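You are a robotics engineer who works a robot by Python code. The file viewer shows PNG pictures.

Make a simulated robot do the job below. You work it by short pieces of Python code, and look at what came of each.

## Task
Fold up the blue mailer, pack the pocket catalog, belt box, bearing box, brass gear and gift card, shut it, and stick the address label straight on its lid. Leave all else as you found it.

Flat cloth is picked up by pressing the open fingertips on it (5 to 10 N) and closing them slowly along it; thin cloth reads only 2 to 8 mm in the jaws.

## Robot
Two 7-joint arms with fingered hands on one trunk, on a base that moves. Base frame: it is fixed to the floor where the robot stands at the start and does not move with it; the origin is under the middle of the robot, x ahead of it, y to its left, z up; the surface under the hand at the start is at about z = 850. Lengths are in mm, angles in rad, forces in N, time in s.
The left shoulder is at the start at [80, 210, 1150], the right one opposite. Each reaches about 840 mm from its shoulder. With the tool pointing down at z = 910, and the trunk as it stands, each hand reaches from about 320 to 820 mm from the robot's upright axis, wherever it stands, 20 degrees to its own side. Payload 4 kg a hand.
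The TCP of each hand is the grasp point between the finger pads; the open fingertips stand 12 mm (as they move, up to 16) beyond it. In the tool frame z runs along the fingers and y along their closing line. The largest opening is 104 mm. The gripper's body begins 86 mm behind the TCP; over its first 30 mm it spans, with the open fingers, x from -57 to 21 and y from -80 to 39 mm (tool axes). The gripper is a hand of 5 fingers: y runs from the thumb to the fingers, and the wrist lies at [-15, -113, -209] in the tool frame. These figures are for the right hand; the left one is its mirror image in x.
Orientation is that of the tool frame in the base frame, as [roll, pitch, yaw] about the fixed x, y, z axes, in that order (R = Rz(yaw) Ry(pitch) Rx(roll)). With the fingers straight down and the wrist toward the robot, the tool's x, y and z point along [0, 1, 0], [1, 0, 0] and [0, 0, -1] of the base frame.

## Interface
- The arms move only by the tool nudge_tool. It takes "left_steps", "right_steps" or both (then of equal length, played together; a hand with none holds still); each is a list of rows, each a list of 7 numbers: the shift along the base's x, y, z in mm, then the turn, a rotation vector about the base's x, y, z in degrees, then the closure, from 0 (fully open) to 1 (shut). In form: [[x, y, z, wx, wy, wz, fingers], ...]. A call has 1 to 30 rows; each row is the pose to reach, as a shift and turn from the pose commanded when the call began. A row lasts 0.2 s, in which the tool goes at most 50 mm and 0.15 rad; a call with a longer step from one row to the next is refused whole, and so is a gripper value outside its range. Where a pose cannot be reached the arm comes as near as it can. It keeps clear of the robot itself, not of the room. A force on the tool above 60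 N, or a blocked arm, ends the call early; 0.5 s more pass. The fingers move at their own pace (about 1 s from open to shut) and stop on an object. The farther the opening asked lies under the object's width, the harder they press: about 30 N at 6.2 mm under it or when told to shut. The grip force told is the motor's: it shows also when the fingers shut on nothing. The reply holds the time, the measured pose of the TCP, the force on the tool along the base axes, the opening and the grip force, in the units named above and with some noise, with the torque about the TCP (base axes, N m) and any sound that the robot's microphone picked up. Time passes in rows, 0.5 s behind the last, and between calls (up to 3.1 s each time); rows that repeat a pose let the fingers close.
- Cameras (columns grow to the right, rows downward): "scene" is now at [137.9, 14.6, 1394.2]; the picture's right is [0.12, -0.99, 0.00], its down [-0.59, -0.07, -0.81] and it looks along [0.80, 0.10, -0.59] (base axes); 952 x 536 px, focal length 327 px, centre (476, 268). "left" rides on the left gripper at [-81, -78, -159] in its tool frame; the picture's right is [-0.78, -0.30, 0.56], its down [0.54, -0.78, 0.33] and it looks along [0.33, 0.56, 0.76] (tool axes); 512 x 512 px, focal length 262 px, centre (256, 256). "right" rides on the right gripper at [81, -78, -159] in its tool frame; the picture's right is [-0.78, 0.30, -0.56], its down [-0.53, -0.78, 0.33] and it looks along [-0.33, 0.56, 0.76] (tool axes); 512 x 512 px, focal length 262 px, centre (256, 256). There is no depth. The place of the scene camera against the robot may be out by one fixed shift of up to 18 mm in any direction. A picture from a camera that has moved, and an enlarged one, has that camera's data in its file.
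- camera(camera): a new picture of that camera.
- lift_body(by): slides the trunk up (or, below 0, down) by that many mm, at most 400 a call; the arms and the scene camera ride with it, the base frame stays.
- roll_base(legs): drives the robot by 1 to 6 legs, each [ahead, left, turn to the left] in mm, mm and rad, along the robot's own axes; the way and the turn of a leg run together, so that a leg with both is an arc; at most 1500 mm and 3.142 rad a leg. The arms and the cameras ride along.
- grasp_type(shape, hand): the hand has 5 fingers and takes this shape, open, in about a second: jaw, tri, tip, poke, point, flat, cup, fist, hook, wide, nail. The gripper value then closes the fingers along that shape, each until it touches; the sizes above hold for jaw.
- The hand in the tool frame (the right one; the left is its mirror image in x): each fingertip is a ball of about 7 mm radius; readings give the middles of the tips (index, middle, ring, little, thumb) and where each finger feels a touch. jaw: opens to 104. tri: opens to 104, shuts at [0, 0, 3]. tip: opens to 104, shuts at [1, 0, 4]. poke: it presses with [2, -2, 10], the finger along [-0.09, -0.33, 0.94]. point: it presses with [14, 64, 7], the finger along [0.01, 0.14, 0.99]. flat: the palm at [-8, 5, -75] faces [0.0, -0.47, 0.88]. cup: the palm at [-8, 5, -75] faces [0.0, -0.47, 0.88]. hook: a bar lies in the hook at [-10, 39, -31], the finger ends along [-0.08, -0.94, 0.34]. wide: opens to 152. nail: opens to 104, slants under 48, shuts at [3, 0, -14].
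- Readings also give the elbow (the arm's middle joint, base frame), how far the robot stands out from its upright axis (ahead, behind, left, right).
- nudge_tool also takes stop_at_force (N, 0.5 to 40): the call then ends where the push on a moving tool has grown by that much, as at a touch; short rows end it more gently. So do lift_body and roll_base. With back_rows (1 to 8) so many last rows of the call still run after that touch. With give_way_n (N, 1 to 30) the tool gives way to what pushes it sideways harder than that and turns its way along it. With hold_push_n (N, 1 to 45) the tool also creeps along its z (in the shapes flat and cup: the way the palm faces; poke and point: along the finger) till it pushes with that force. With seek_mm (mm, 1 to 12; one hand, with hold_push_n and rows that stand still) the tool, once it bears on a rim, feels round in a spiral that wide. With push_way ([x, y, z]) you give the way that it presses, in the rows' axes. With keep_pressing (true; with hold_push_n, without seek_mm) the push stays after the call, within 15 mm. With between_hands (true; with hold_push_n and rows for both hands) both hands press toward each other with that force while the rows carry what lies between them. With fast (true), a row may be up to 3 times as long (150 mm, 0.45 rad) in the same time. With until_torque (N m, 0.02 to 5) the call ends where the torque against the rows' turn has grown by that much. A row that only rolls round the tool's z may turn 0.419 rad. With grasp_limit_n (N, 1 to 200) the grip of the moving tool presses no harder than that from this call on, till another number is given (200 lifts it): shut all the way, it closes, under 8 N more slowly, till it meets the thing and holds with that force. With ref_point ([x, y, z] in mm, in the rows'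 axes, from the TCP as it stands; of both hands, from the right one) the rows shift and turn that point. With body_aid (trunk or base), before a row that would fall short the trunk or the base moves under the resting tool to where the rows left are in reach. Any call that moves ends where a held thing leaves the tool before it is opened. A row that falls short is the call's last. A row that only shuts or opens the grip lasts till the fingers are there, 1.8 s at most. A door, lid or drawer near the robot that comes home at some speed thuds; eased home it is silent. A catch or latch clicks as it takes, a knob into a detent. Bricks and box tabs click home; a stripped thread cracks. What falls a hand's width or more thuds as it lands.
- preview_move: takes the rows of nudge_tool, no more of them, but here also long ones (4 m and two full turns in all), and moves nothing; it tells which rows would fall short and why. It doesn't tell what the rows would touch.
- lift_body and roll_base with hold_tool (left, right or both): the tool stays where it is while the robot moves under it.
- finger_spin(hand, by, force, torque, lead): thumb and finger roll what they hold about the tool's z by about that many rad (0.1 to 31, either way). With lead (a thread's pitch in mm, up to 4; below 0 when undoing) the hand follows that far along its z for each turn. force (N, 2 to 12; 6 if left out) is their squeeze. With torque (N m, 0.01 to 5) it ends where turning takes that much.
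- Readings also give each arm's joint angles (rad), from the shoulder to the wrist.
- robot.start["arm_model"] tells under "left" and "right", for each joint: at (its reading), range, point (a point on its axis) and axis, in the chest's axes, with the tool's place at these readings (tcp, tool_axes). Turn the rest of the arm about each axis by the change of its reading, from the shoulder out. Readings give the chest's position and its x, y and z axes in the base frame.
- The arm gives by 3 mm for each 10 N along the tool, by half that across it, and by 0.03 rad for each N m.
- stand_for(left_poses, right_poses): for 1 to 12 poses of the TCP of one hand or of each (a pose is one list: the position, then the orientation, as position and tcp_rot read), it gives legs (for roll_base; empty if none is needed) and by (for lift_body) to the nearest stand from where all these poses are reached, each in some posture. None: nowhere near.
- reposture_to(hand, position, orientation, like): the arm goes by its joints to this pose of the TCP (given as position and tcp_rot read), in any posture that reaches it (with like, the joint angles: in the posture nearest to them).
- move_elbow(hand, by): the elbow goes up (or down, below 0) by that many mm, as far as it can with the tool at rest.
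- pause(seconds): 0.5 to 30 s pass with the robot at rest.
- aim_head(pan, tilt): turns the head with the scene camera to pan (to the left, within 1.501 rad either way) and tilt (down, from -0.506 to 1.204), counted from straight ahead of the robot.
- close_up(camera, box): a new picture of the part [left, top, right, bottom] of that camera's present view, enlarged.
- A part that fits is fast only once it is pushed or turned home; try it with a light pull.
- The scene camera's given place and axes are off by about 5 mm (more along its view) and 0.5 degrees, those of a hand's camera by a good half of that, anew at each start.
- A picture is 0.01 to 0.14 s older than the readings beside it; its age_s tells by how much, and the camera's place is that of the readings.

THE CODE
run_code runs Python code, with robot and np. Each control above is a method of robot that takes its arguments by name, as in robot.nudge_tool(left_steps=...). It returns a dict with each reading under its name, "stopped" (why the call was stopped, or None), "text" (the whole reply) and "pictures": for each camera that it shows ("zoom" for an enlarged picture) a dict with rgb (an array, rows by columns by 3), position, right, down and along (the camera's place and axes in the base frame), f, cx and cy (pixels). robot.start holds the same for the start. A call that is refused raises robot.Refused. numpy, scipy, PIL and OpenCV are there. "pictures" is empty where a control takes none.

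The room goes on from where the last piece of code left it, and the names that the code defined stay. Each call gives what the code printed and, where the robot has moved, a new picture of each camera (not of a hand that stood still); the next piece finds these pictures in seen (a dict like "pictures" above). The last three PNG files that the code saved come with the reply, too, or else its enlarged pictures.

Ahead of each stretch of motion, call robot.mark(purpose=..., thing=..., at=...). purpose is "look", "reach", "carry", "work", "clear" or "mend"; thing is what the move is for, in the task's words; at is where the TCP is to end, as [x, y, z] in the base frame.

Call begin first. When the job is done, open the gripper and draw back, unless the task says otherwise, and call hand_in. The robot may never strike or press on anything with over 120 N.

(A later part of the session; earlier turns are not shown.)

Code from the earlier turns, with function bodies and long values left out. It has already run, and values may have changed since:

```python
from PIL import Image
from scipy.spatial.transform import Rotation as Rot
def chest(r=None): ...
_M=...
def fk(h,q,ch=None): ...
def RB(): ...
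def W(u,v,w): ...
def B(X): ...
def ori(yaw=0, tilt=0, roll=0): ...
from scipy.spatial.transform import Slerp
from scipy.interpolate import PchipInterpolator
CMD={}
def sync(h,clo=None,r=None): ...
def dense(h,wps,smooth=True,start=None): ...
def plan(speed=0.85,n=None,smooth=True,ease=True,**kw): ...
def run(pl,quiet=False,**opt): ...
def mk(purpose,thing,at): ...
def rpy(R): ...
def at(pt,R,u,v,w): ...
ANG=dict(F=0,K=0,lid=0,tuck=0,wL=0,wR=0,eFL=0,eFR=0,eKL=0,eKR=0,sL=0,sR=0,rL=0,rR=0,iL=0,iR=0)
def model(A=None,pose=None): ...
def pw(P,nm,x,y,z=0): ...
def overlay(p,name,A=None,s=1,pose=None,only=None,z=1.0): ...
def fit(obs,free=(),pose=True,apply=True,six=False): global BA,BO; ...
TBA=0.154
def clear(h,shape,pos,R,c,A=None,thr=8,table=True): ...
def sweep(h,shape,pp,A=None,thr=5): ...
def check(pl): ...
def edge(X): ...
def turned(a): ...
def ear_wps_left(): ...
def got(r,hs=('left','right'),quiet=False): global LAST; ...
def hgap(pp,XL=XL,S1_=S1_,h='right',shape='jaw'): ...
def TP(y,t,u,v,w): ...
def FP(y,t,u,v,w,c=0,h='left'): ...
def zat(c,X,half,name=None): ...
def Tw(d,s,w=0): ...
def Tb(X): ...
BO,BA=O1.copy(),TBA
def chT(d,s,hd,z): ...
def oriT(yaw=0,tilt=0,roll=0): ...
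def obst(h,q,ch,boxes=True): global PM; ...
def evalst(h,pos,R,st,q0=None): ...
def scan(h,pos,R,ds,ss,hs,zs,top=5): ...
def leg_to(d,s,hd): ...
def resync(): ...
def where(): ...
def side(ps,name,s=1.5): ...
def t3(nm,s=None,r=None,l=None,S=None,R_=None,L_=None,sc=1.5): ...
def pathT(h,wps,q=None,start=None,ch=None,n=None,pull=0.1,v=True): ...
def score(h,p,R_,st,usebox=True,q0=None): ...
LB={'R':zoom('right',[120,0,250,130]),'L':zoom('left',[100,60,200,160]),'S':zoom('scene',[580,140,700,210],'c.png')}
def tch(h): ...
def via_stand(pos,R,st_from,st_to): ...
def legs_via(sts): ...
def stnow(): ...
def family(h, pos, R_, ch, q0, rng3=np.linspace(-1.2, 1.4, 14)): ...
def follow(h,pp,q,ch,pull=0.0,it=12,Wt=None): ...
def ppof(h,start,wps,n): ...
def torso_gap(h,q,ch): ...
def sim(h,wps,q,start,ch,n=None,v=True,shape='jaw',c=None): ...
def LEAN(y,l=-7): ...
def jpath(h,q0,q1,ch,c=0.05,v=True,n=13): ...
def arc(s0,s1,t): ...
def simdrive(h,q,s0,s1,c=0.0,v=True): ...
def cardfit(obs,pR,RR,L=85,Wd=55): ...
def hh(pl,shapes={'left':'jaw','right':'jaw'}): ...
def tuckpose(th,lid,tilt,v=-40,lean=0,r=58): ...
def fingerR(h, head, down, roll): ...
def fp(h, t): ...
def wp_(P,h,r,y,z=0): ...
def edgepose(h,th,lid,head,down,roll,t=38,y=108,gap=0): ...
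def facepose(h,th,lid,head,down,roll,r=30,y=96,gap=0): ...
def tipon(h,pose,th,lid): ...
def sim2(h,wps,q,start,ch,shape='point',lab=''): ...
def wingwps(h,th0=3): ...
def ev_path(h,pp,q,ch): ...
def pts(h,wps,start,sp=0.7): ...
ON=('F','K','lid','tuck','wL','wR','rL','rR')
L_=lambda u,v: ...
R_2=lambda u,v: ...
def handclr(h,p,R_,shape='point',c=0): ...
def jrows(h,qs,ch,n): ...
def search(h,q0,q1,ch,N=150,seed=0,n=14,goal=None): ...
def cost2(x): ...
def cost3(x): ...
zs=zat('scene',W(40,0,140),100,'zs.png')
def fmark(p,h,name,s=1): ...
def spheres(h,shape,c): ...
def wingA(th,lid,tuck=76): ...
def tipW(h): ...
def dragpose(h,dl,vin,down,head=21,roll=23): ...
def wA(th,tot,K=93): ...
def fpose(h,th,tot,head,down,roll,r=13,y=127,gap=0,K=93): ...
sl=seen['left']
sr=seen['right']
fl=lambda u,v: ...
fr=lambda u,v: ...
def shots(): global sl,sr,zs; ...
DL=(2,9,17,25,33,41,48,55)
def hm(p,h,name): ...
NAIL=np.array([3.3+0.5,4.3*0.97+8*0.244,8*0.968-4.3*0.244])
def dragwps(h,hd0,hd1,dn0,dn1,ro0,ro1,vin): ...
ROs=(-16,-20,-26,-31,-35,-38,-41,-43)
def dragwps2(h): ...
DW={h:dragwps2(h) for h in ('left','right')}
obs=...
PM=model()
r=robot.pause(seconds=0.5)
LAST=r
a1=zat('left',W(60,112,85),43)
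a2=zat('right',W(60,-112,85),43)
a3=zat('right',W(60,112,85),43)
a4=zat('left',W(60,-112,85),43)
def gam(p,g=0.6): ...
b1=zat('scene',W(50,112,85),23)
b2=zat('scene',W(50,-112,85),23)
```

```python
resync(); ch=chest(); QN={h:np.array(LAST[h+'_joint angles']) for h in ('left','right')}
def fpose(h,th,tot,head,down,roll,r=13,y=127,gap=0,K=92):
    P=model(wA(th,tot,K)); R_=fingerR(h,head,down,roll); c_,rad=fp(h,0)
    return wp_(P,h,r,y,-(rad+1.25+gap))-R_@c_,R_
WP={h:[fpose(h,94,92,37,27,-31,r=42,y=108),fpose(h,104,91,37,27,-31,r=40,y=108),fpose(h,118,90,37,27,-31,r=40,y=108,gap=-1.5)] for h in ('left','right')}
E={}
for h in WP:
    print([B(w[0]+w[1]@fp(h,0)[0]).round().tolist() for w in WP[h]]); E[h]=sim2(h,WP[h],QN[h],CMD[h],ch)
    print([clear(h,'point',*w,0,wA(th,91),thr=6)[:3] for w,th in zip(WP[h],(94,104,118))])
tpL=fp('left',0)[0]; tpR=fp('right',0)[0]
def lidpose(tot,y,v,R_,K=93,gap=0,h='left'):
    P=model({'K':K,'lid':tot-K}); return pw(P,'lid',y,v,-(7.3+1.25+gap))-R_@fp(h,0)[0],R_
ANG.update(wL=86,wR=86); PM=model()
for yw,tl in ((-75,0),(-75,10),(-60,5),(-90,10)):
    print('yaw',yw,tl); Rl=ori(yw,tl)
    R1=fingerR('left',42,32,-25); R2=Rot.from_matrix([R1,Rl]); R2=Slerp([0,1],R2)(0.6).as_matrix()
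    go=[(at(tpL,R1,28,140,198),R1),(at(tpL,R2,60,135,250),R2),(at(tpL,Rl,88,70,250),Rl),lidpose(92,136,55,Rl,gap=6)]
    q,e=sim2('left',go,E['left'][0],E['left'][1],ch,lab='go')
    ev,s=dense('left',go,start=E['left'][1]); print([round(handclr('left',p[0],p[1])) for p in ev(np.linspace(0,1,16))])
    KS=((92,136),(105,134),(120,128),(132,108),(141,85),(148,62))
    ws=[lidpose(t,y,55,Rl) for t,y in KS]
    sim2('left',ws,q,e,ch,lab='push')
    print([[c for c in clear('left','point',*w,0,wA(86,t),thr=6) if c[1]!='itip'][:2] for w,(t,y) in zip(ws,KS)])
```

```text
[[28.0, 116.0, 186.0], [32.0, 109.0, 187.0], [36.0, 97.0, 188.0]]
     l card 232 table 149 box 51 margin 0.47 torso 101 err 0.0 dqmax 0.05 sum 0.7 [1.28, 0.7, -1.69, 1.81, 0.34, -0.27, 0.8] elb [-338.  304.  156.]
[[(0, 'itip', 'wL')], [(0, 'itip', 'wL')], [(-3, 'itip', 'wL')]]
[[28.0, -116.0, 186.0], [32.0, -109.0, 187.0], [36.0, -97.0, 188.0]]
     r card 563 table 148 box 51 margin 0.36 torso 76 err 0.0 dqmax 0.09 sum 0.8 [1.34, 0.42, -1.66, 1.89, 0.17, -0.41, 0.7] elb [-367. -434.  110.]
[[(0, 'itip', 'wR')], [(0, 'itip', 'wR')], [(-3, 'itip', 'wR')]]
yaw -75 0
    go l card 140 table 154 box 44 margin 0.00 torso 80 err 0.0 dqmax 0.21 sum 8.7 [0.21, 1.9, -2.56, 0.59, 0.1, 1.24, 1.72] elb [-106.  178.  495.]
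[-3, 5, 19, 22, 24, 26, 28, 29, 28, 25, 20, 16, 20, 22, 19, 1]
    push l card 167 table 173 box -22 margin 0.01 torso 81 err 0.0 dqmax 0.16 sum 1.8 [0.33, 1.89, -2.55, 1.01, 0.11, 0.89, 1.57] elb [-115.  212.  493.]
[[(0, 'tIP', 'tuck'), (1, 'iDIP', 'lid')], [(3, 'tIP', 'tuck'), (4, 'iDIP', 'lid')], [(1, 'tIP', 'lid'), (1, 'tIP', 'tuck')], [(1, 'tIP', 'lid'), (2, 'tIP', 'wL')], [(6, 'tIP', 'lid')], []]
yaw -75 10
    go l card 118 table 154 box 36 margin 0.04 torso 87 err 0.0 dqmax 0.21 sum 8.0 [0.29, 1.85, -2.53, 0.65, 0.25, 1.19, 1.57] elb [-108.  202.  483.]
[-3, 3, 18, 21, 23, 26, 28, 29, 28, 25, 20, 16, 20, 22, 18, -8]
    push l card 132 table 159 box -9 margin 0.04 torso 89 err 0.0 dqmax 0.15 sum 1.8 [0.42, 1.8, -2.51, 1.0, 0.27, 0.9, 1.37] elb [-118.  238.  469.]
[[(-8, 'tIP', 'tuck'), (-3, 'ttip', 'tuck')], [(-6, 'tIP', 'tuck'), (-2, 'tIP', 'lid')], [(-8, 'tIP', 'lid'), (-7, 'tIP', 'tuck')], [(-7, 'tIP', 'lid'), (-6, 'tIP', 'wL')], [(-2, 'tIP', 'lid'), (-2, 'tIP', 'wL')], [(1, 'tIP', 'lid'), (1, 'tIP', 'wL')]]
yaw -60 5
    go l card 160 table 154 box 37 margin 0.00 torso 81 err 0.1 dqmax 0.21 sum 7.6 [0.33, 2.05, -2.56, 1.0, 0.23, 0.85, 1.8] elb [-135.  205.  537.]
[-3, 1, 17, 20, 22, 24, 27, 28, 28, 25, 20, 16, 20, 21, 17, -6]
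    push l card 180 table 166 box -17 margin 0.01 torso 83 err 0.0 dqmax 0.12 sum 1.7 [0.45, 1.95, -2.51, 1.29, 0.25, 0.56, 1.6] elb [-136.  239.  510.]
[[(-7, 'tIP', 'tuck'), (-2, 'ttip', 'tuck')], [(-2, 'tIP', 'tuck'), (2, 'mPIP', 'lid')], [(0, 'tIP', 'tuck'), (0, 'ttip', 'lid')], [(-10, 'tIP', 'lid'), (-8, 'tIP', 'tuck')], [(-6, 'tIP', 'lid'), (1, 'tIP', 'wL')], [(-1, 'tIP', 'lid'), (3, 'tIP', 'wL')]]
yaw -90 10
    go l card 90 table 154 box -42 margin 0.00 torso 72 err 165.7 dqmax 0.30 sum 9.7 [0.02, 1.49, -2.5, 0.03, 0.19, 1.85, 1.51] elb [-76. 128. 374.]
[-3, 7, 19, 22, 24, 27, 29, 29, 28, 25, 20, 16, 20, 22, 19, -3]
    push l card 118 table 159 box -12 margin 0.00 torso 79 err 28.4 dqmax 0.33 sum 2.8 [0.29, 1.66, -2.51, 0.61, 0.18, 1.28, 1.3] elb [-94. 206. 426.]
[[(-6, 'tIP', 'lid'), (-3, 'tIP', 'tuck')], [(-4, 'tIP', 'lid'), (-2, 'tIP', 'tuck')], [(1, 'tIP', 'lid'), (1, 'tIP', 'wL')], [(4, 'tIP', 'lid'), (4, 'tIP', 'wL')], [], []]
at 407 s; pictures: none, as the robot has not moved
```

```python
JT=np.array([-6,59,3.])
def jlid(tot,y,v,R_,K=93,gap=0):
    P=model({'K':K,'lid':tot-K}); return pw(P,'lid',y,v,-(7.3+1.25+gap))-R_@JT,R_,0.0
OUT={h:[(at(fp(h,0)[0],WP[h][0][1],28,m*120,188),WP[h][0][1]),(at(fp(h,0)[0],fingerR(h,38,32,-22),0,m*165,205),fingerR(h,38,32,-22))] for h,m in (('left',1),('right',-1))}
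qo,eo=sim2('left',OUT['left'],E['left'][0],E['left'][1],ch,lab='out'); qor,eor=sim2('right',OUT['right'],E['right'][0],E['right'][1],ch,lab='out')
print('open jaw there',round(handclr('left',eo[0],eo[1],'jaw',0)))
for yw,tl in ((-60,0),(-60,8),(-55,-5),(-70,5)):
    print('yaw',yw,tl); Rl=ori(yw,tl); up=(at(JT,Rl,96,70,262),Rl,0)
    for q,mg,P,dc,dt,db in family('left',up[0],up[1],ch,np.array([0.6,1.0,-1.1,1.0,1.0,-1.2,-0.5]),np.array([-1.3,-1.0])):
        print('  ',q.round(2).tolist(),round(mg,2)); jpath('left',qo,q,ch,c=0); print('   ',[round(handclr('left',*fk('left',qo+(q-qo)*t,ch)[:2],'jaw',0)) for t in np.linspace(0,1,25)])
    KS=((92,128),(105,126),(120,118),(132,102),(141,82),(148,62))
    ws=[jlid(92,135,52,Rl,gap=8)]+[jlid(t,y,52,Rl) for t,y in KS]
    sim2('left',ws,q,up,ch,lab='push')
    print([[c for c in clear('left','jaw',*w,wA(86,t),thr=8) if c[1]!='itip'][:2] for w,(t,y) in zip(ws[1:],KS)])
```

```text
out l card 196 table 151 box 51 margin 0.43 torso 105 err 0.0 dqmax 0.17 sum 1.4 [1.43, 1.2, -1.89, 1.86, 0.55, -0.03, 0.86] elb [-356.  393.  282.]
    out r card 573 table 151 box 51 margin 0.32 torso 80 err 0.0 dqmax 0.17 sum 1.4 [1.55, 0.92, -1.84, 2.01, 0.46, -0.29, 0.7] elb [-391. -552.  205.]
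open jaw there 47
yaw -60 0
   [0.46, 1.64, -1.3, 0.84, 1.86, -1.33, -0.72] 0.53
  joint path: card 110 table 168 box 79 hand-card 126 hand-box 31 low 92 torso 106 tilt -44 [[74.0, 95.0, 162.0], [152.0, 167.0, 130.0], [196.0, 184.0, 143.0], [209.0, 131.0, 189.0], [185.0, 28.0, 265.0]]
    [47, 62, 77, 90, 94, 93, 93, 95, 98, 102, 107, 112, 109, 104, 101, 100, 99, 95, 85, 73, 62, 50, 38, 32, 33]
   [0.4, 1.52, -1.0, 0.84, 1.56, -1.46, -0.7] 0.55
  joint path: card 113 table 178 box 86 hand-card 127 hand-box 31 low 106 torso 102 tilt -44 [[74.0, 95.0, 162.0], [166.0, 169.0, 152.0], [216.0, 184.0, 176.0], [222.0, 130.0, 212.0], [185.0, 28.0, 265.0]]
    [47, 63, 78, 93, 106, 109, 113, 117, 118, 117, 112, 108, 104, 102, 101, 101, 103, 106, 97, 87, 74, 58, 44, 37, 33]
    push l card 205 table 176 box -24 margin 0.57 torso 101 err 0.0 dqmax 0.15 sum 2.1 [0.62, 1.15, -1.17, 1.3, 1.39, -1.26, -0.59] elb [-167.  282.  253.]
[[(2, 'iDIP', 'lid'), (3, 'iDIP', 'tuck')], [(6, 'iDIP', 'lid'), (8, 'iDIP', 'tuck')], [], [], [], [(8, 'mtip', 'lid')]]
yaw -60 8
   [0.55, 1.57, -1.3, 0.94, 1.94, -1.2, -0.77] 0.59
  joint path: card 117 table 171 box 74 hand-card 132 hand-box 31 low 95 torso 111 tilt -44 [[74.0, 95.0, 162.0], [146.0, 159.0, 135.0], [187.0, 172.0, 144.0], [201.0, 122.0, 184.0], [185.0, 28.0, 257.0]]
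    [47, 61, 74, 86, 97, 96, 96, 98, 100, 103, 107, 112, 116, 112, 109, 106, 97, 87, 76, 64, 54, 43, 34, 30, 33]
   [0.49, 1.44, -1.0, 0.94, 1.64, -1.35, -0.74] 0.66
  joint path: card 120 table 178 box 80 hand-card 134 hand-box 31 low 108 torso 106 tilt -44 [[74.0, 95.0, 162.0], [160.0, 160.0, 156.0], [206.0, 171.0, 174.0], [214.0, 120.0, 205.0], [185.0, 28.0, 257.0]]
    [47, 62, 75, 88, 99, 109, 115, 118, 122, 122, 117, 113, 109, 107, 106, 106, 105, 96, 87, 76, 64, 51, 41, 35, 33]
    push l card 183 table 165 box -22 margin 0.68 torso 105 err 0.0 dqmax 0.14 sum 2.0 [0.7, 1.07, -1.18, 1.33, 1.46, -1.15, -0.68] elb [-190.  292.  233.]
[[(1, 'iDIP', 'lid'), (2, 'iDIP', 'tuck')], [(5, 'iDIP', 'lid'), (7, 'iDIP', 'tuck')], [], [], [], [(8, 'mtip', 'lid')]]
yaw -55 -5
   [0.43, 1.67, -1.3, 0.85, 1.77, -1.37, -0.57] 0.5
  joint path: card 113 table 169 box 81 hand-card 128 hand-box 31 low 93 torso 103 tilt -44 [[74.0, 95.0, 162.0], [152.0, 165.0, 132.0], [198.0, 181.0, 148.0], [210.0, 128.0, 196.0], [181.0, 25.0, 270.0]]
    [47, 62, 76, 89, 94, 94, 95, 97, 101, 105, 111, 107, 101, 97, 93, 92, 92, 94, 85, 76, 66, 52, 39, 33, 33]
   [0.37, 1.54, -1.0, 0.85, 1.47, -1.5, -0.57] 0.5
  joint path: card 116 table 178 box 88 hand-card 130 hand-box 31 low 106 torso 100 tilt -44 [[74.0, 95.0, 162.0], [167.0, 167.0, 154.0], [218.0, 181.0, 180.0], [223.0, 127.0, 219.0], [180.0, 25.0, 270.0]]
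    [47, 63, 78, 92, 104, 110, 114, 119, 118, 112, 106, 101, 98, 95, 95, 95, 97, 101, 99, 90, 76, 60, 46, 38, 33]
    push l card 229 table 182 box -26 margin 0.52 torso 99 err 0.0 dqmax 0.15 sum 2.1 [0.58, 1.17, -1.17, 1.32, 1.29, -1.32, -0.41] elb [-157.  276.  260.]
[[(4, 'iDIP', 'lid'), (4, 'iDIP', 'tuck')], [(7, 'iDIP', 'lid')], [], [], [], [(7, 'mtip', 'lid')]]
yaw -70 5
   [0.41, 1.62, -1.3, 0.66, 2.01, -1.39, -1.03] 0.54
  joint path: card 93 table 160 box 78 hand-card 110 hand-box 31 low 82 torso 103 tilt -44 [[74.0, 95.0, 162.0], [157.0, 182.0, 119.0], [200.0, 204.0, 128.0], [213.0, 145.0, 175.0], [195.0, 31.0, 260.0]]
    [47, 65, 82, 90, 87, 84, 84, 85, 87, 91, 96, 102, 106, 109, 113, 111, 111, 106, 94, 79, 63, 50, 37, 31, 33]
   [0.37, 1.53, -1.0, 0.66, 1.71, -1.49, -1.0] 0.52
  joint path: card 93 table 175 box 87 hand-card 109 hand-box 31 low 100 torso 100 tilt -44 [[74.0, 95.0, 162.0], [172.0, 186.0, 144.0], [222.0, 207.0, 164.0], [229.0, 146.0, 200.0], [195.0, 31.0, 260.0]]
    [47, 66, 85, 102, 102, 103, 106, 105, 101, 100, 101, 104, 108, 112, 114, 114, 115, 117, 106, 91, 77, 60, 44, 36, 33]
    push l card 168 table 170 box -23 margin 0.54 torso 99 err 0.0 dqmax 0.17 sum 2.1 [0.6, 1.15, -1.15, 1.15, 1.57, -1.27, -0.9] elb [-164.  278.  252.]
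[[(1, 'iDIP', 'lid'), (2, 'iDIP', 'tuck')], [(5, 'iDIP', 'lid'), (7, 'iDIP', 'tuck')], [], [], [], []]
at 407 s; pictures: none, as the robot has not moved
```

```python
mk('mend','blue mailer: lid wings',WP['right'][-1][0])
pl=plan(left=WP['left'],right=WP['right'],n=7)
r=run(pl)
for h in ('left','right'): print(h,LAST[h+'_fingertips'][0],B(tipW(h)))
shots()
```

```text
t 409.0 stopped:  {}
L [ -7.5 105.2 141.4] yaw -19 roll -25 tilt 44 F [-0.1  0.3 -0.4] gap 95.9 grip 0.0 elb [-466.5  366.8  151.5] q [1.28, 0.68, -1.7, 1.81, 0.32, -0.27, 0.79]
R [ -10.5 -105.9  142.2] yaw 19 roll 25 tilt 44 F [-1.1 -1.9 -0.3] gap 0.0 grip 0.1 elb [-455.9 -367.4  111.5] q [1.36, 0.42, -1.69, 1.9, 0.17, -0.41, 0.7]
  touch left [[43.0, 90.1, 189.9], None, None, None, None]
  touch right [[41.0, -90.2, 189.1], None, None, None, None]
left [-13.4, 63.4, -0.3] [ 37.5  96.7 187.2]
right [12.8, 62.9, 0.0] [ 34.8 -97.2 186.9]
at 409 s; pictures: scene, right, left, zs.png, zlr.png
```

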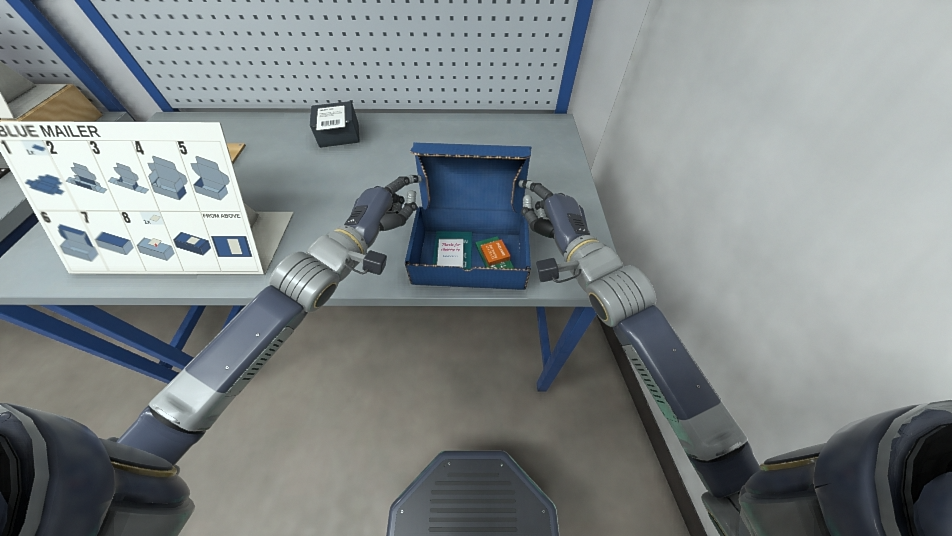

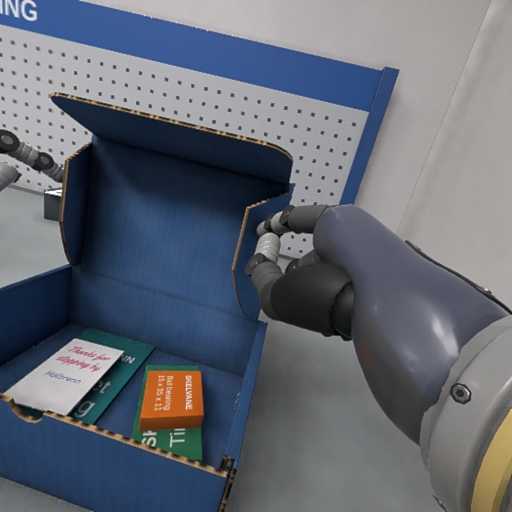

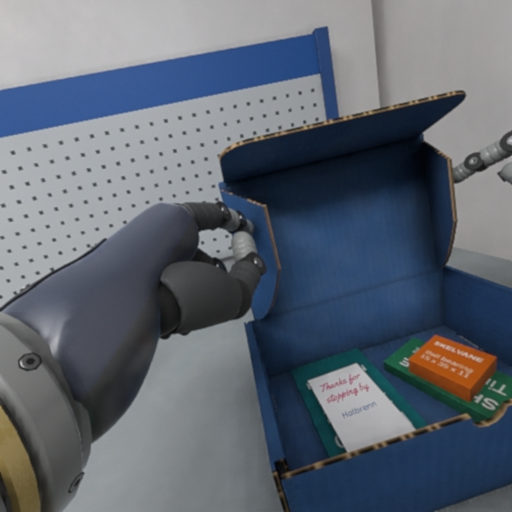

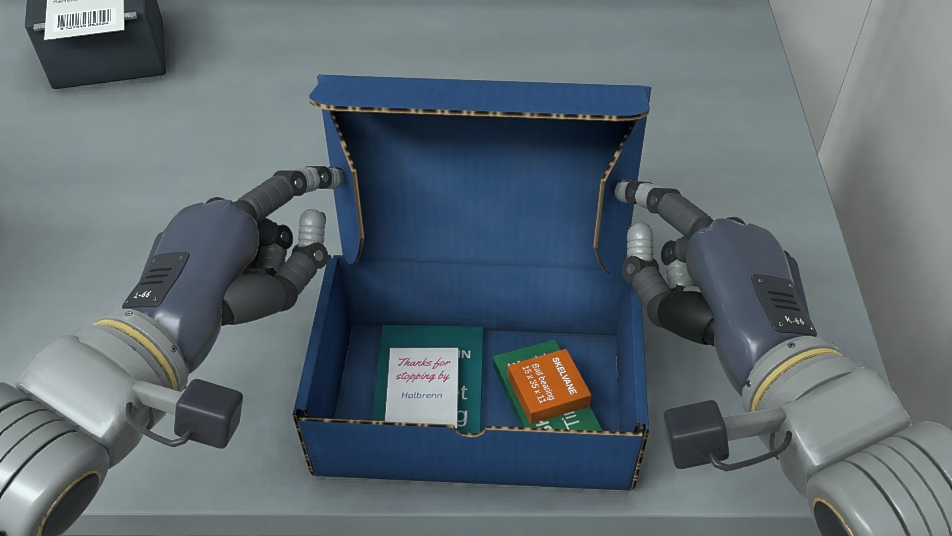

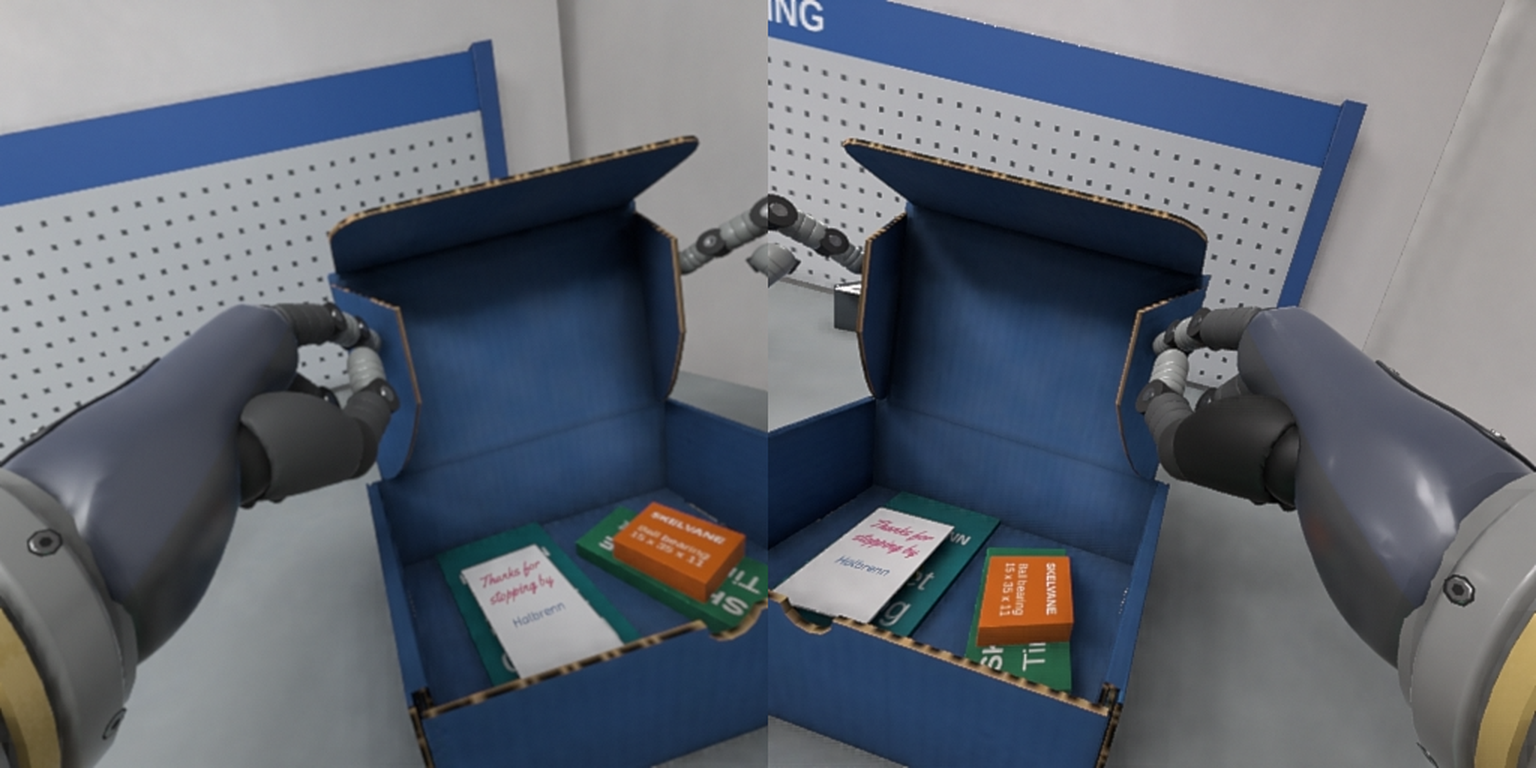

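```python
obs=[(zs,'F',0,-119,313,475),(zs,'F',77.5,-119,295,418),(zs,'F',77.5,119,645,434),(zs,'F',0,119,633,489),(zs,'lid',150,112,318,75),(zs,'lid',150,-112,651,87),(zs,'wL',69,-119,354,172),(zs,'wL',69,-66,362,237),(zs,'wR',69,119,603,182),(zs,'wR',69,66,596,248),
 (sl,'wL',69,-119,*L_(398,310)),(sl,'wL',69,-66,*L_(418,402)),(sl,'wR',69,119,*L_(676,240)),(sl,'wR',69,66,*L_(682,331)),(sl,'lid',150,112,*L_(330,276)),(sl,'F',77.5,-119,*L_(421,714)),
 (sr,'wR',69,119,*R_2(1139,313)),(sr,'wR',69,66,*R_2(1120,403)),(sr,'wL',69,-119,*R_2(868,242)),(sr,'wL',69,-66,*R_2(860,335)),(sr,'lid',150,-112,*R_2(1211,277)),(sr,'F',77.5,119,*R_2(1110,711))]
x=fit(obs,free=('lid','K','wL','wR'),apply=False); print(x[6]+x[7])
```

```text
pose [ 0.1  0.1 -0.   0.  -0.  -0. ] {'lid': -3.2, 'K': 87.8, 'wL': 114.4, 'wR': 114.0} res [0.7 1.  0.9 3.1 1.2 2.7 1.6 0.5 2.1 1.1 1.3 2.5 1.6 1.9 1.6 2.2 0.8 1.7 0.3 1.7 1.3 1.9]
84.63152895185772
at 409 s; pictures: none, as the robot has not moved
```

```python
mk('clear','blue mailer: lid wings',OUT['right'][-1][0])
r=run(plan(left=OUT['left'],right=OUT['right'],speed=0.4))
ch=chest(); qo=np.array(LAST['left_joint angles'])
Rl=ori(-60,0); up=(at(JT,Rl,98,66,262),Rl,0)
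q=family('left',up[0],up[1],ch,np.array([0.42,1.55,-1.05,0.84,1.6,-1.44,-0.7]),np.array([-1.05]))[0][0]
oo=jpath('left',qo,q,ch,c=0); cl=[round(handclr('left',*fk('left',qo+(q-qo)*t,ch)[:2],'jaw',0)) for t in np.linspace(0,1,40)]; print(min(cl),q.round(2))
if min(cl)>22 and oo[0]>40:
    mk('reach','blue mailer: lid',up[0])
    got(robot.grasp_type(shape='jaw',hand='left'),quiet=True)
    r=robot.reposture_to(hand='left',position=[float(v) for v in up[0]],orientation=[float(v) for v in rpy(up[1])],like=[float(v) for v in q]); got(r); sync('left',0); sync('right')
shots()
```

```text
t 410.7 stopped:  {}
L [-41.9 182.3 159.9] yaw -23 roll -15 tilt 41 F [-0.7  0.3  0.1] gap 0.0 grip 0.0 elb [-488.6  461.   275.7] q [1.44, 1.18, -1.89, 1.88, 0.54, -0.04, 0.84]
R [ -43.3 -184.8  161.2] yaw 23 roll 16 tilt 41 F [ 1.1 -0.5  0. ] gap 96.1 grip 0.1 elb [-478.8 -482.4  206.7] q [1.56, 0.92, -1.85, 2.02, 0.46, -0.3, 0.7]
  joint path: card 114 table 174 box 83 hand-card 129 hand-box 32 low 100 torso 102 tilt -44 [[72.0, 91.0, 161.0], [161.0, 166.0, 144.0], [211.0, 182.0, 165.0], [220.0, 127.0, 206.0], [187.0, 24.0, 265.0]]
35 [ 0.4  1.5 -1.1  0.8  1.6 -1.4 -0.7]
t 414.5 stopped:  {}
L [ 73.3 119.1 265.9] yaw -60 roll -0 tilt -0 F [-1.  -0.6  0.4] gap 97.0 grip 0.1 elb [-234.8  334.4  367. ] q [0.42, 1.55, -1.08, 0.86, 1.63, -1.42, -0.68]
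R [ -43.  -185.2  161. ] yaw 23 roll 16 tilt 41 F [1.  0.1 0.8] gap 96.1 grip 0.1 elb [-476.1 -482.7  205.9] q [1.57, 0.92, -1.85, 2.03, 0.46, -0.3, 0.7]
at 415 s; pictures: scene, right, left, zs.png, zlr.png
```

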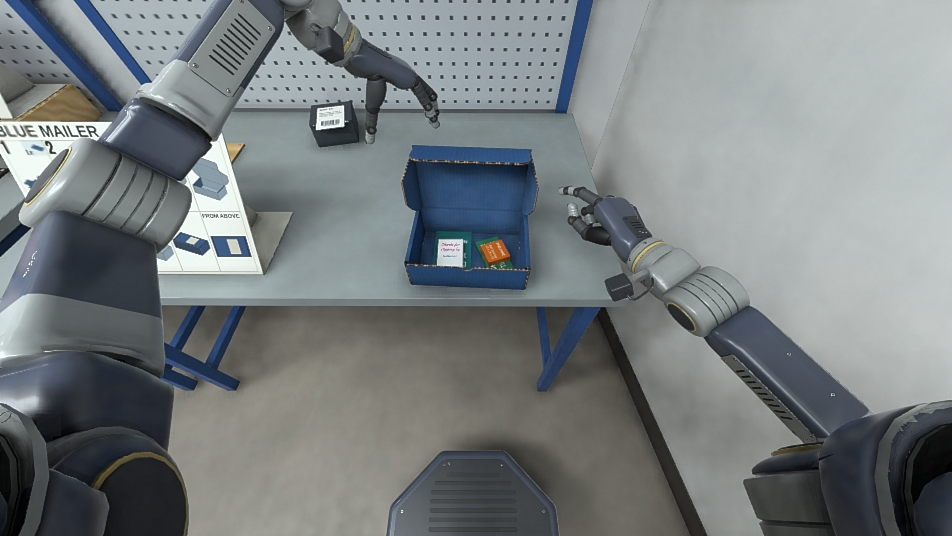

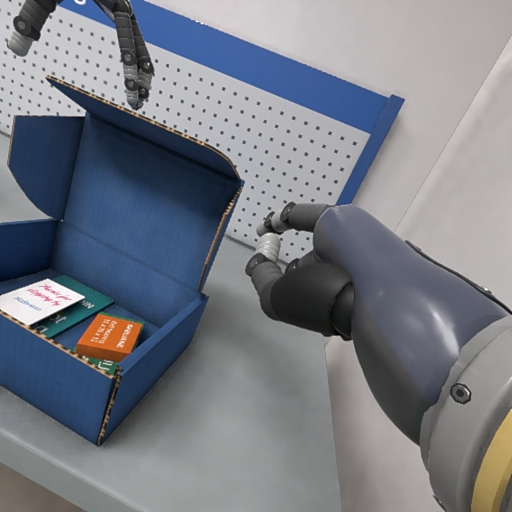

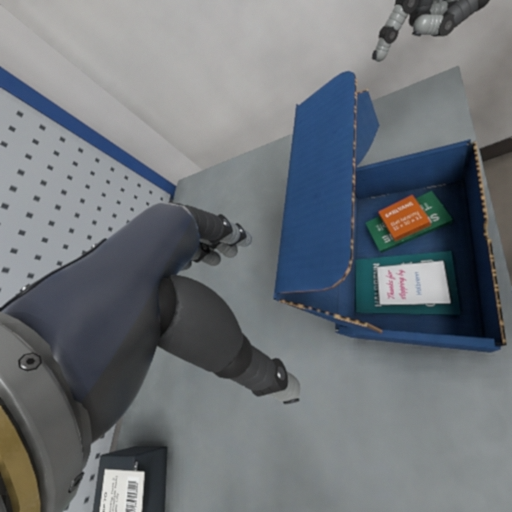

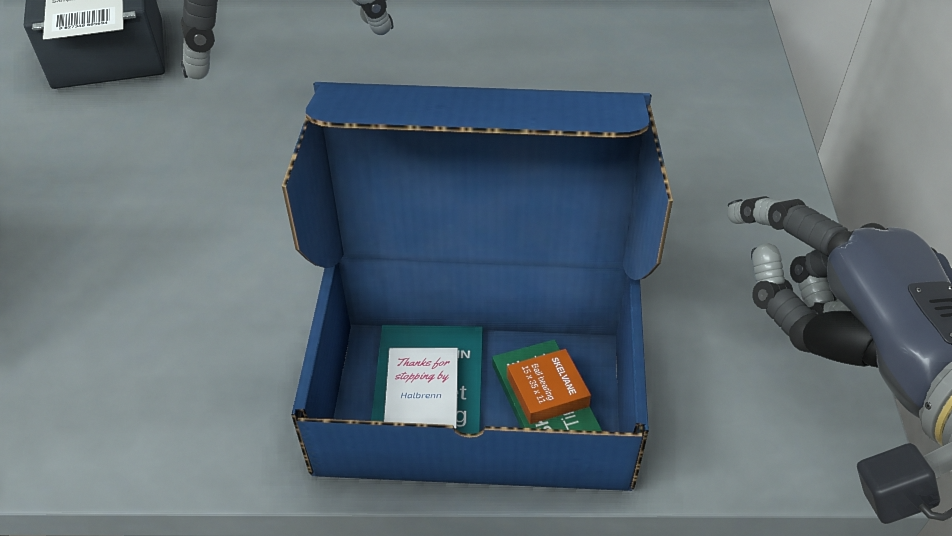

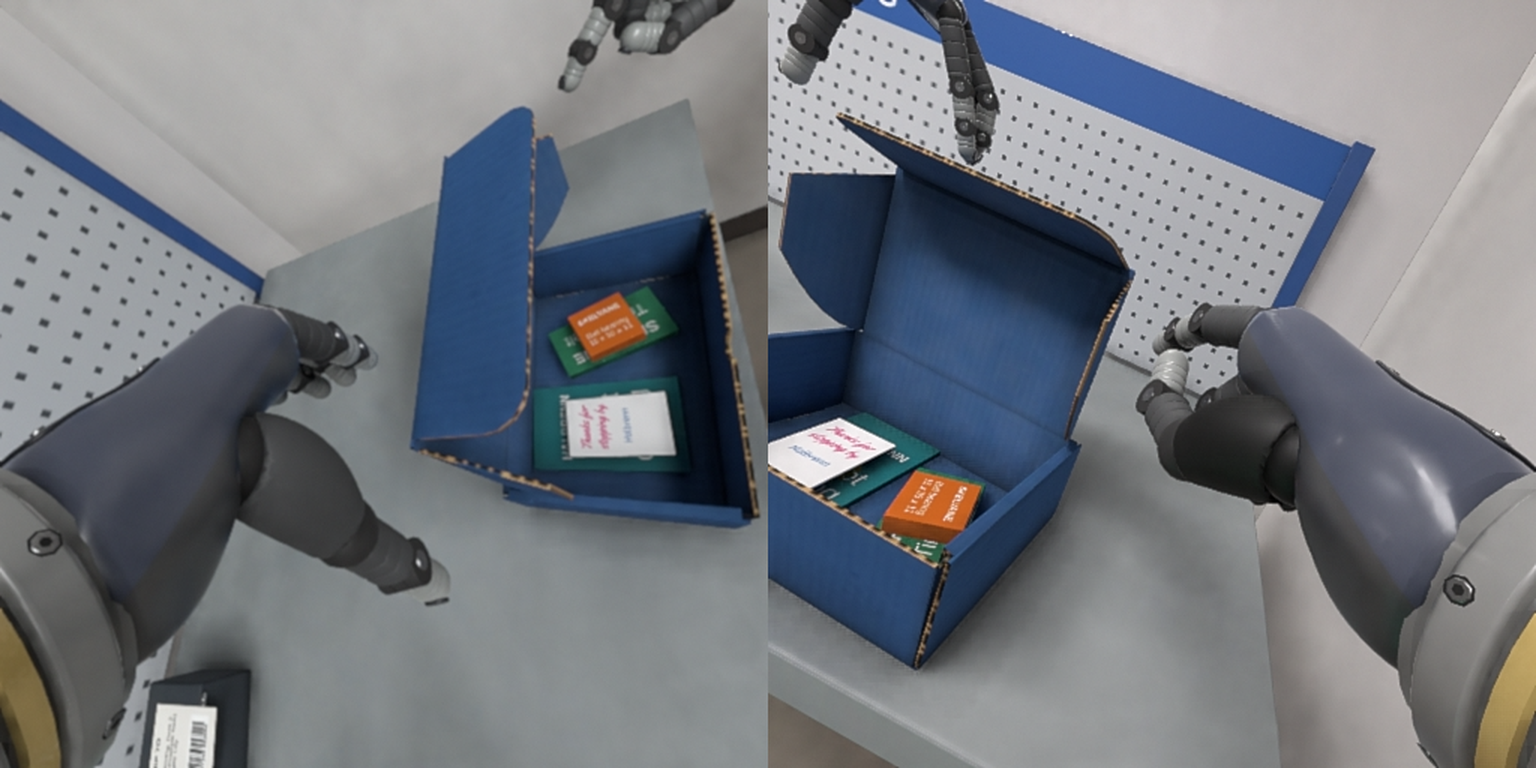

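```python
obs=[(zs,'F',0,-119,312,475),(zs,'F',77.5,-119,295,418),(zs,'F',77.5,119,645,434),(zs,'F',0,119,633,489),(zs,'lid',150,112,314,82),(zs,'lid',150,-112,651,94),(zs,'wL',69,-119,284,187),(zs,'wL',69,-66,297,249),(zs,'wR',69,119,671,200),(zs,'wR',69,66,659,262),(zs,'tuck',72,85,333,125),(zs,'tuck',72,-85,619,134),
 (sl,'wL',69,-119,*L_(554,489)),(sl,'wL',69,-66,*L_(572,497)),(sl,'wR',69,119,*L_(552,138)),(sl,'wR',69,66,*L_(568,187)),(sl,'lid',150,112,*L_(411,447)),(sl,'lid',150,-112,*L_(445,157)),(sl,'F',77.5,-119,*L_(755,517)),(sl,'F',77.5,119,*L_(711,214)),
 (sr,'wL',69,-119,*R_2(791,175)),(sr,'wL',69,-66,*R_2(781,245)),(sr,'lid',150,-112,*R_2(1135,272)),(sr,'F',77.5,119,*R_2(943,566)),(sr,'F',0,119,*R_2(919,667))]
ANG.update(wL=78,wR=78)
x=fit(obs,free=('lid','K','wL','wR','tuck'),apply=True); PM=model(); print('hinge',B(pw(PM,'lid',0,0)),'top',B(pw(PM,'lid',150,0)))
print(LAST['left_fingertips'],LAST['right_fingertips'][0])
LB['L2']=zat('left',Tw(585,272,78),50)
JT=np.array(LAST['left_fingertips'][0]); TT=np.array(LAST['left_fingertips'][4])
def jlid2(tot,y,vth,R_,K=93,gap=0):
    P=model({'K':K,'lid':tot-K}); p=pw(P,'lid',y,0,-(7.3+1.25+gap))-R_@JT
    p=p+RB()[:,1]*(vth-B(p+R_@TT)[1]); return p,R_,0.0
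for yw,tl in ((-60,10),(-60,5),(-66,10),(-55,14)):
    Rl=ori(yw,tl); print(yw,tl)
    for tot,y in ((92,124),(105,122),(118,114),(130,100),(140,85),(146,70)):
        w=jlid2(tot,y,120,Rl); P=model(wA(89,tot)); t=(np.linalg.inv(P['wL'][0])@np.r_[w[0]+Rl@TT,1])[:3]
        print('  ',tot,'tip',B(w[0]+Rl@JT).round(),'thumb',B(w[0]+Rl@TT).round(),t.round(),[c for c in clear('left','jaw',*w,wA(89,tot),thr=4) if c[1] not in('itip','ttip')][:3])
```

```text
pose [ 0.3  0.1  0.1  0.  -0.  -0. ] {'lid': -1.6, 'K': 89.3, 'wL': 78.5, 'wR': 78.7, 'tuck': 76.4} res [1.1 0.8 0.8 3.1 1.4 2.8 1.8 0.4 0.1 1.3 0.8 1.1 2.9 0.4 2.1 1.  2.6 1.1 0.8 3.6 1.2 3.4 1.7 0.8 2. ]
hinge [77.9 -0.  80. ] top [ 83.9  -0.  229.9]
[[-6.4, 58.7, 4.0], [11.2, 58.9, 3.6], [27.6, 58.4, 0.6], [42.8, 57.5, -18.6], [0.2, -59.8, 2.2]] [13.7, 62.0, -1.1]
-60 10
   92 tip [ 77.  15. 204.] thumb [ 24. 120. 185.] [  45. -107.   -9.] [(1, 'iDIP', 'lid'), (1, 'tIP', 'wL'), (1, 'tMP', 'tuck')]
   105 tip [ 50.  15. 200.] thumb [ -3. 120. 181.] [  47. -117.   -9.] []
   118 tip [ 27.  15. 185.] thumb [-26. 120. 166.] [  47. -122.   -9.] []
   130 tip [ 15.  15. 162.] thumb [-38. 120. 143.] [  44. -120.   -9.] [(2, 'tIP', 'wL')]
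   140 tip [ 13.  15. 141.] thumb [-40. 120. 122.] [  40. -113.   -9.] [(-4, 'tMP', 'lid'), (0, 'tIP', 'wL'), (0, 'tMP', 'tuck')]
   146 tip [ 20.  15. 126.] thumb [-33. 120. 107.] [  37. -103.   -9.] [(0, 'tMP', 'lid'), (0, 'tMP', 'wL'), (1, 'tIP', 'wL')]
-60 5
   92 tip [ 77.  14. 204.] thumb [ 24. 120. 196.] [  45. -117.   -9.] [(2, 'iDIP', 'lid'), (3, 'tpr', 'tuck'), (4, 'iDIP', 'tuck')]
   105 tip [ 50.  14. 200.] thumb [ -4. 120. 191.] [  45. -128.   -9.] []
   118 tip [ 27.  14. 185.] thumb [-26. 120. 176.] [  43. -132.   -9.] []
   130 tip [ 15.  14. 162.] thumb [-38. 120. 153.] [  38. -128.   -9.] [(4, 'tIP', 'wL')]
   140 tip [ 13.  14. 141.] thumb [-40. 120. 133.] [  32. -120.   -9.] [(-2, 'tpr', 'lid'), (-2, 'tpr', 'wL'), (-1, 'tIP', 'wL')]
   146 tip [ 20.  14. 126.] thumb [-34. 120. 118.] [  29. -109.  -10.] [(-1, 'tIP', 'wL'), (0, 'tpr', 'lid'), (0, 'tpr', 'wL')]
-66 10
   92 tip [ 77.  10. 204.] thumb [ 36. 120. 185.] [  34. -107.   -9.] [(0, 'tIP', 'wL'), (1, 'iDIP', 'lid'), (2, 'tMP', 'tuck')]
   105 tip [ 50.  10. 200.] thumb [  8. 120. 181.] [  37. -115.   -9.] [(2, 'tIP', 'wL')]
   118 tip [ 27.  10. 185.] thumb [-15. 120. 166.] [  37. -117.   -9.] [(2, 'tIP', 'wL')]
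   130 tip [ 15.  10. 162.] thumb [-26. 120. 143.] [  36. -112.   -9.] [(-1, 'tMP', 'lid'), (1, 'tIP', 'wL'), (2, 'tMP', 'tuck')]
   140 tip [ 13.  10. 141.] thumb [-28. 120. 122.] [  33. -105.   -9.] [(0, 'tMP', 'lid'), (0, 'tMP', 'wL'), (1, 'tIP', 'wL')]
   146 tip [ 20.  10. 126.] thumb [-22. 120. 107.] [ 30. -94.  -9.] [(1, 'tIP', 'wL'), (1, 'tpr', 'lid'), (1, 'tpr', 'wL')]
-55 14
   92 tip [ 77.  22. 204.] thumb [ 16. 120. 177.] [ 53. -99.  -9.] [(1, 'iDIP', 'lid'), (1, 'tIP', 'wL'), (2, 'iDIP', 'tuck')]
   105 tip [ 50.  22. 200.] thumb [-11. 120. 173.] [  57. -112.   -9.] []
   118 tip [ 27.  22. 185.] thumb [-34. 120. 158.] [  58. -119.   -9.] []
   130 tip [ 15.  22. 162.] thumb [-46. 120. 135.] [  55. -118.   -9.] []
   140 tip [ 13.  22. 141.] thumb [-48. 120. 114.] [  51. -114.   -9.] [(1, 'tMP', 'lid'), (2, 'tIP', 'wL'), (3, 'tMP', 'tuck')]
   146 tip [ 20.  22. 126.] thumb [-41. 120.  99.] [  48. -105.   -9.] [(-3, 'tMP', 'lid'), (-3, 'tMP', 'wL'), (2, 'tIP', 'wL')]
at 417 s; pictures: 688_zoom.png
```

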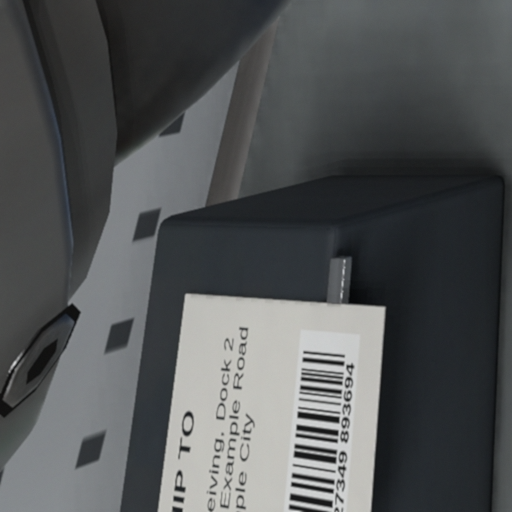

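```python
ch=chest(); QN={h:np.array(LAST[h+'_joint angles']) for h in ('left','right')}
Rl=ori(-63,12)
KS=((92,129,90),(103,122,92),(115,112,93),(127,100,93),(138,88,93))
wl=[jlid2(88,140,137,Rl,K=89,gap=12),jlid2(88,130,131,Rl,K=89,gap=3)]+[jlid2(t,y,120.5,Rl,K=K) for t,y,K in KS]
wr=[fpose('right',78,88,38,30,-20,r=44,y=100,gap=14,K=89),fpose('right',80,88,38,30,-20,r=43,y=100,gap=1,K=89)]+[fpose('right',89,t,39+(t-92)*0.12,30+(t-92)*0.2,-20-(t-92)*0.1,r=42,y=100,K=K) for t,y,K in KS]
def sync_rows(wl,wr,ns):
    out={}
    for h,w in (('left',wl),('right',wr)):
        P=[CMD[h]]+[(a[0],a[1],a[2] if len(a)>2 else CMD[h][2]) for a in w]; s=np.r_[0,np.cumsum(ns)]
        fpos=PchipInterpolator(s,np.array([p[0] for p in P])); sl_=Slerp(s,Rot.from_matrix([p[1] for p in P])); t=np.arange(1,s[-1]+1)
        out[h]=list(zip(fpos(t),sl_(t).as_matrix(),np.interp(t,s,[p[2] for p in P])))
    return out
pl=sync_rows(wl,wr,(4,2,2,3,3,3,3))
for h in pl:
    Q=np.array(follow(h,pl[h],QN[h],ch)); lo,hi=_M[h]['rng'].T
    print(h,'margin',np.minimum(Q-lo,hi-Q).min().round(2),Q[-1].round(2).tolist(),'torso',round(min(torso_gap(h,q_,ch) for q_ in Q)),'err',max(np.linalg.norm(fk(h,q_,ch)[0]-p[0]) for q_,p in zip(Q,pl[h])).round(1),'maxrot',max(Rot.from_matrix(a[1]@b[1].T).magnitude() for a,b in zip([CMD[h]]+pl[h],pl[h])).round(3))
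sweep('left','jaw',pl['left'][:6],thr=4); sweep('right','point',pl['right'][:6],thr=4)
for w,w2,(t,y,K) in zip(wl[2:],wr[2:],KS):
    P=model(wA(89,t,K)); th=(np.linalg.inv(P['wL'][0])@np.r_[w[0]+Rl@TT,1])[:3]
    print(t,th.round(),[c for c in clear('left','jaw',*w,wA(89,t,K),thr=3) if c[1] not in('itip','ttip')][:3],[c for c in clear('right','point',*w2,0,wA(89,t,K),thr=8) if c[1]!='itip'][:3])
print(hh(pl,{'left':'jaw','right':'point'}).min())
```

```text
Traceback (most recent call last):
  File "code247", line 16, in <module>
    print(h,'margin',np.minimum(Q-lo,hi-Q).min().round(2),Q[-1].round(2).tolist(),'torso',round(min(torso_gap(h,q_,ch) for q_ in Q)),'err',max(np.linalg.norm(fk(h,q_,ch)[0]-p[0]) for q_,p in zip(Q,pl[h])).round(1),'maxrot',max(Rot.from_matrix(a[1]@b[1].T).magnitude() for a,b in zip([CMD[h]]+pl[h],pl[h])).round(3))
                                                                                                                                                                                                                               ^^^^^^^^^^^^^^^^^^^^^^^^^^^^^^^^^^^^^^^^^^^^^^^^^^^^^^^^^^^^^^^^^^^^^^^^^^^^^^^^^^^^^^^^
AttributeError: 'float' object has no attribute 'round'
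at 417 s; pictures: none, as the robot has not moved
```

```python
def chk(pl):
    ch=chest()
    for h in pl:
        Q=np.array(follow(h,pl[h],np.array(LAST[h+'_joint angles']),ch)); lo,hi=_M[h]['rng'].T
        print(h,'margin %.2f'%np.minimum(Q-lo,hi-Q).min(),Q[-1].round(2).tolist(),'torso %.0f'%min(torso_gap(h,q_,ch) for q_ in Q),'err %.1f'%max(np.linalg.norm(fk(h,q_,ch)[0]-p[0]) for q_,p in zip(Q,pl[h])),
          'maxrot %.3f'%max(Rot.from_matrix(a[1]@b[1].T).magnitude() for a,b in zip([CMD[h]]+pl[h],pl[h])),'maxstep %.0f'%max(np.linalg.norm(a[0]-b[0]) for a,b in zip([CMD[h]]+pl[h],pl[h])),'card %.0f table %.0f'%tuple(np.min([obst(h,q_,ch,False)[:2] for q_ in Q],0)))
chk(pl)
sweep('left','jaw',pl['left'][:6],thr=4); sweep('right','point',pl['right'][:6],thr=4)
for w,w2,(t,y,K) in zip(wl[2:],wr[2:],KS):
    P=model(wA(89,t,K)); th=(np.linalg.inv(P['wL'][0])@np.r_[w[0]+Rl@TT,1])[:3]
    print(t,th.round(),[c for c in clear('left','jaw',*w,wA(89,t,K),thr=3) if c[1] not in('itip','ttip')][:3],[c for c in clear('right','point',*w2,0,wA(89,t,K),thr=8) if c[1]!='itip'][:3])
print(hh(pl,{'left':'jaw','right':'point'}).min())
```

```text
left margin 0.65 [0.68, 1.07, -1.18, 1.39, 1.5, -1.11, -0.66] torso 100 err 0.0 maxrot 0.055 maxstep 22 card 188 table 186
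right margin 0.32 [1.55, 0.84, -2.04, 1.94, 0.4, -0.27, 0.64] torso 109 err 0.0 maxrot 0.016 maxstep 22 card 601 table 105
left 5 [(2, 'iDIP', 'lid'), (2, 'iDIP', 'tuck'), (3, 'itip', 'lid'), (4, 'ttip', 'wL')]
right 5 [(0, 'itip', 'wR')]
92 [  39. -108.  -10.] [(1, 'iDIP', 'lid'), (1, 'iDIP', 'tuck'), (2, 'tIP', 'wL')] []
103 [  42. -110.  -10.] [(3, 'tIP', 'wL')] []
115 [  44. -111.  -10.] [(2, 'tIP', 'wL')] []
127 [  43. -110.  -10.] [(2, 'tIP', 'wL'), (3, 'tMP', 'lid')] []
138 [  40. -108.  -10.] [(-3, 'tMP', 'lid'), (-1, 'tMP', 'wL'), (2, 'tIP', 'wL')] []
128.0
at 417 s; pictures: none, as the robot has not moved
```

```python
wl[-1]=jlid2(138,88,124,Rl,K=93)
pl=sync_rows(wl,wr,(4,2,2,3,3,3,3))
mk('work','blue mailer: lid',wl[-1][0])
r=run({h:pp[:14] for h,pp in pl.items()}); PLREST={h:pp[14:] for h,pp in pl.items()}
print(LAST['left_fingertips'][0],LAST['left_fingertips'][4],B(tipW('left')),B(tipW('right')))
shots()
```

```text
t 420.3 stopped:  {}
L [ 14.   68.6 178. ] yaw -63 roll 0 tilt 12 F [ 2.3 -0.6  2.4] gap 94.5 grip 0.0 elb [-287.6  360.8  257.3] q [0.61, 1.16, -1.1, 1.33, 1.52, -1.17, -0.64]
R [ -50.6 -143.2  111. ] yaw 26 roll 15 tilt 39 F [ 0.2 -0.7 -0.4] gap 96.1 grip 0.1 elb [-468.6 -461.   178.7] q [1.52, 0.8, -1.94, 1.94, 0.38, -0.26, 0.63]
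  touch left [[30.0, 15.5, 185.9], None, None, None, [-12.4, 111.5, 184.9]]
  touch right [[-4.3, -110.8, 151.9], None, None, None, None]
[-5.7, 57.2, 2.5] [-0.9, -59.9, 1.6] [ 34.6  15.7 187.6] [  -9.4 -118.8  151.6]
at 421 s; pictures: scene, right, left, zs.png, zlr.png
```

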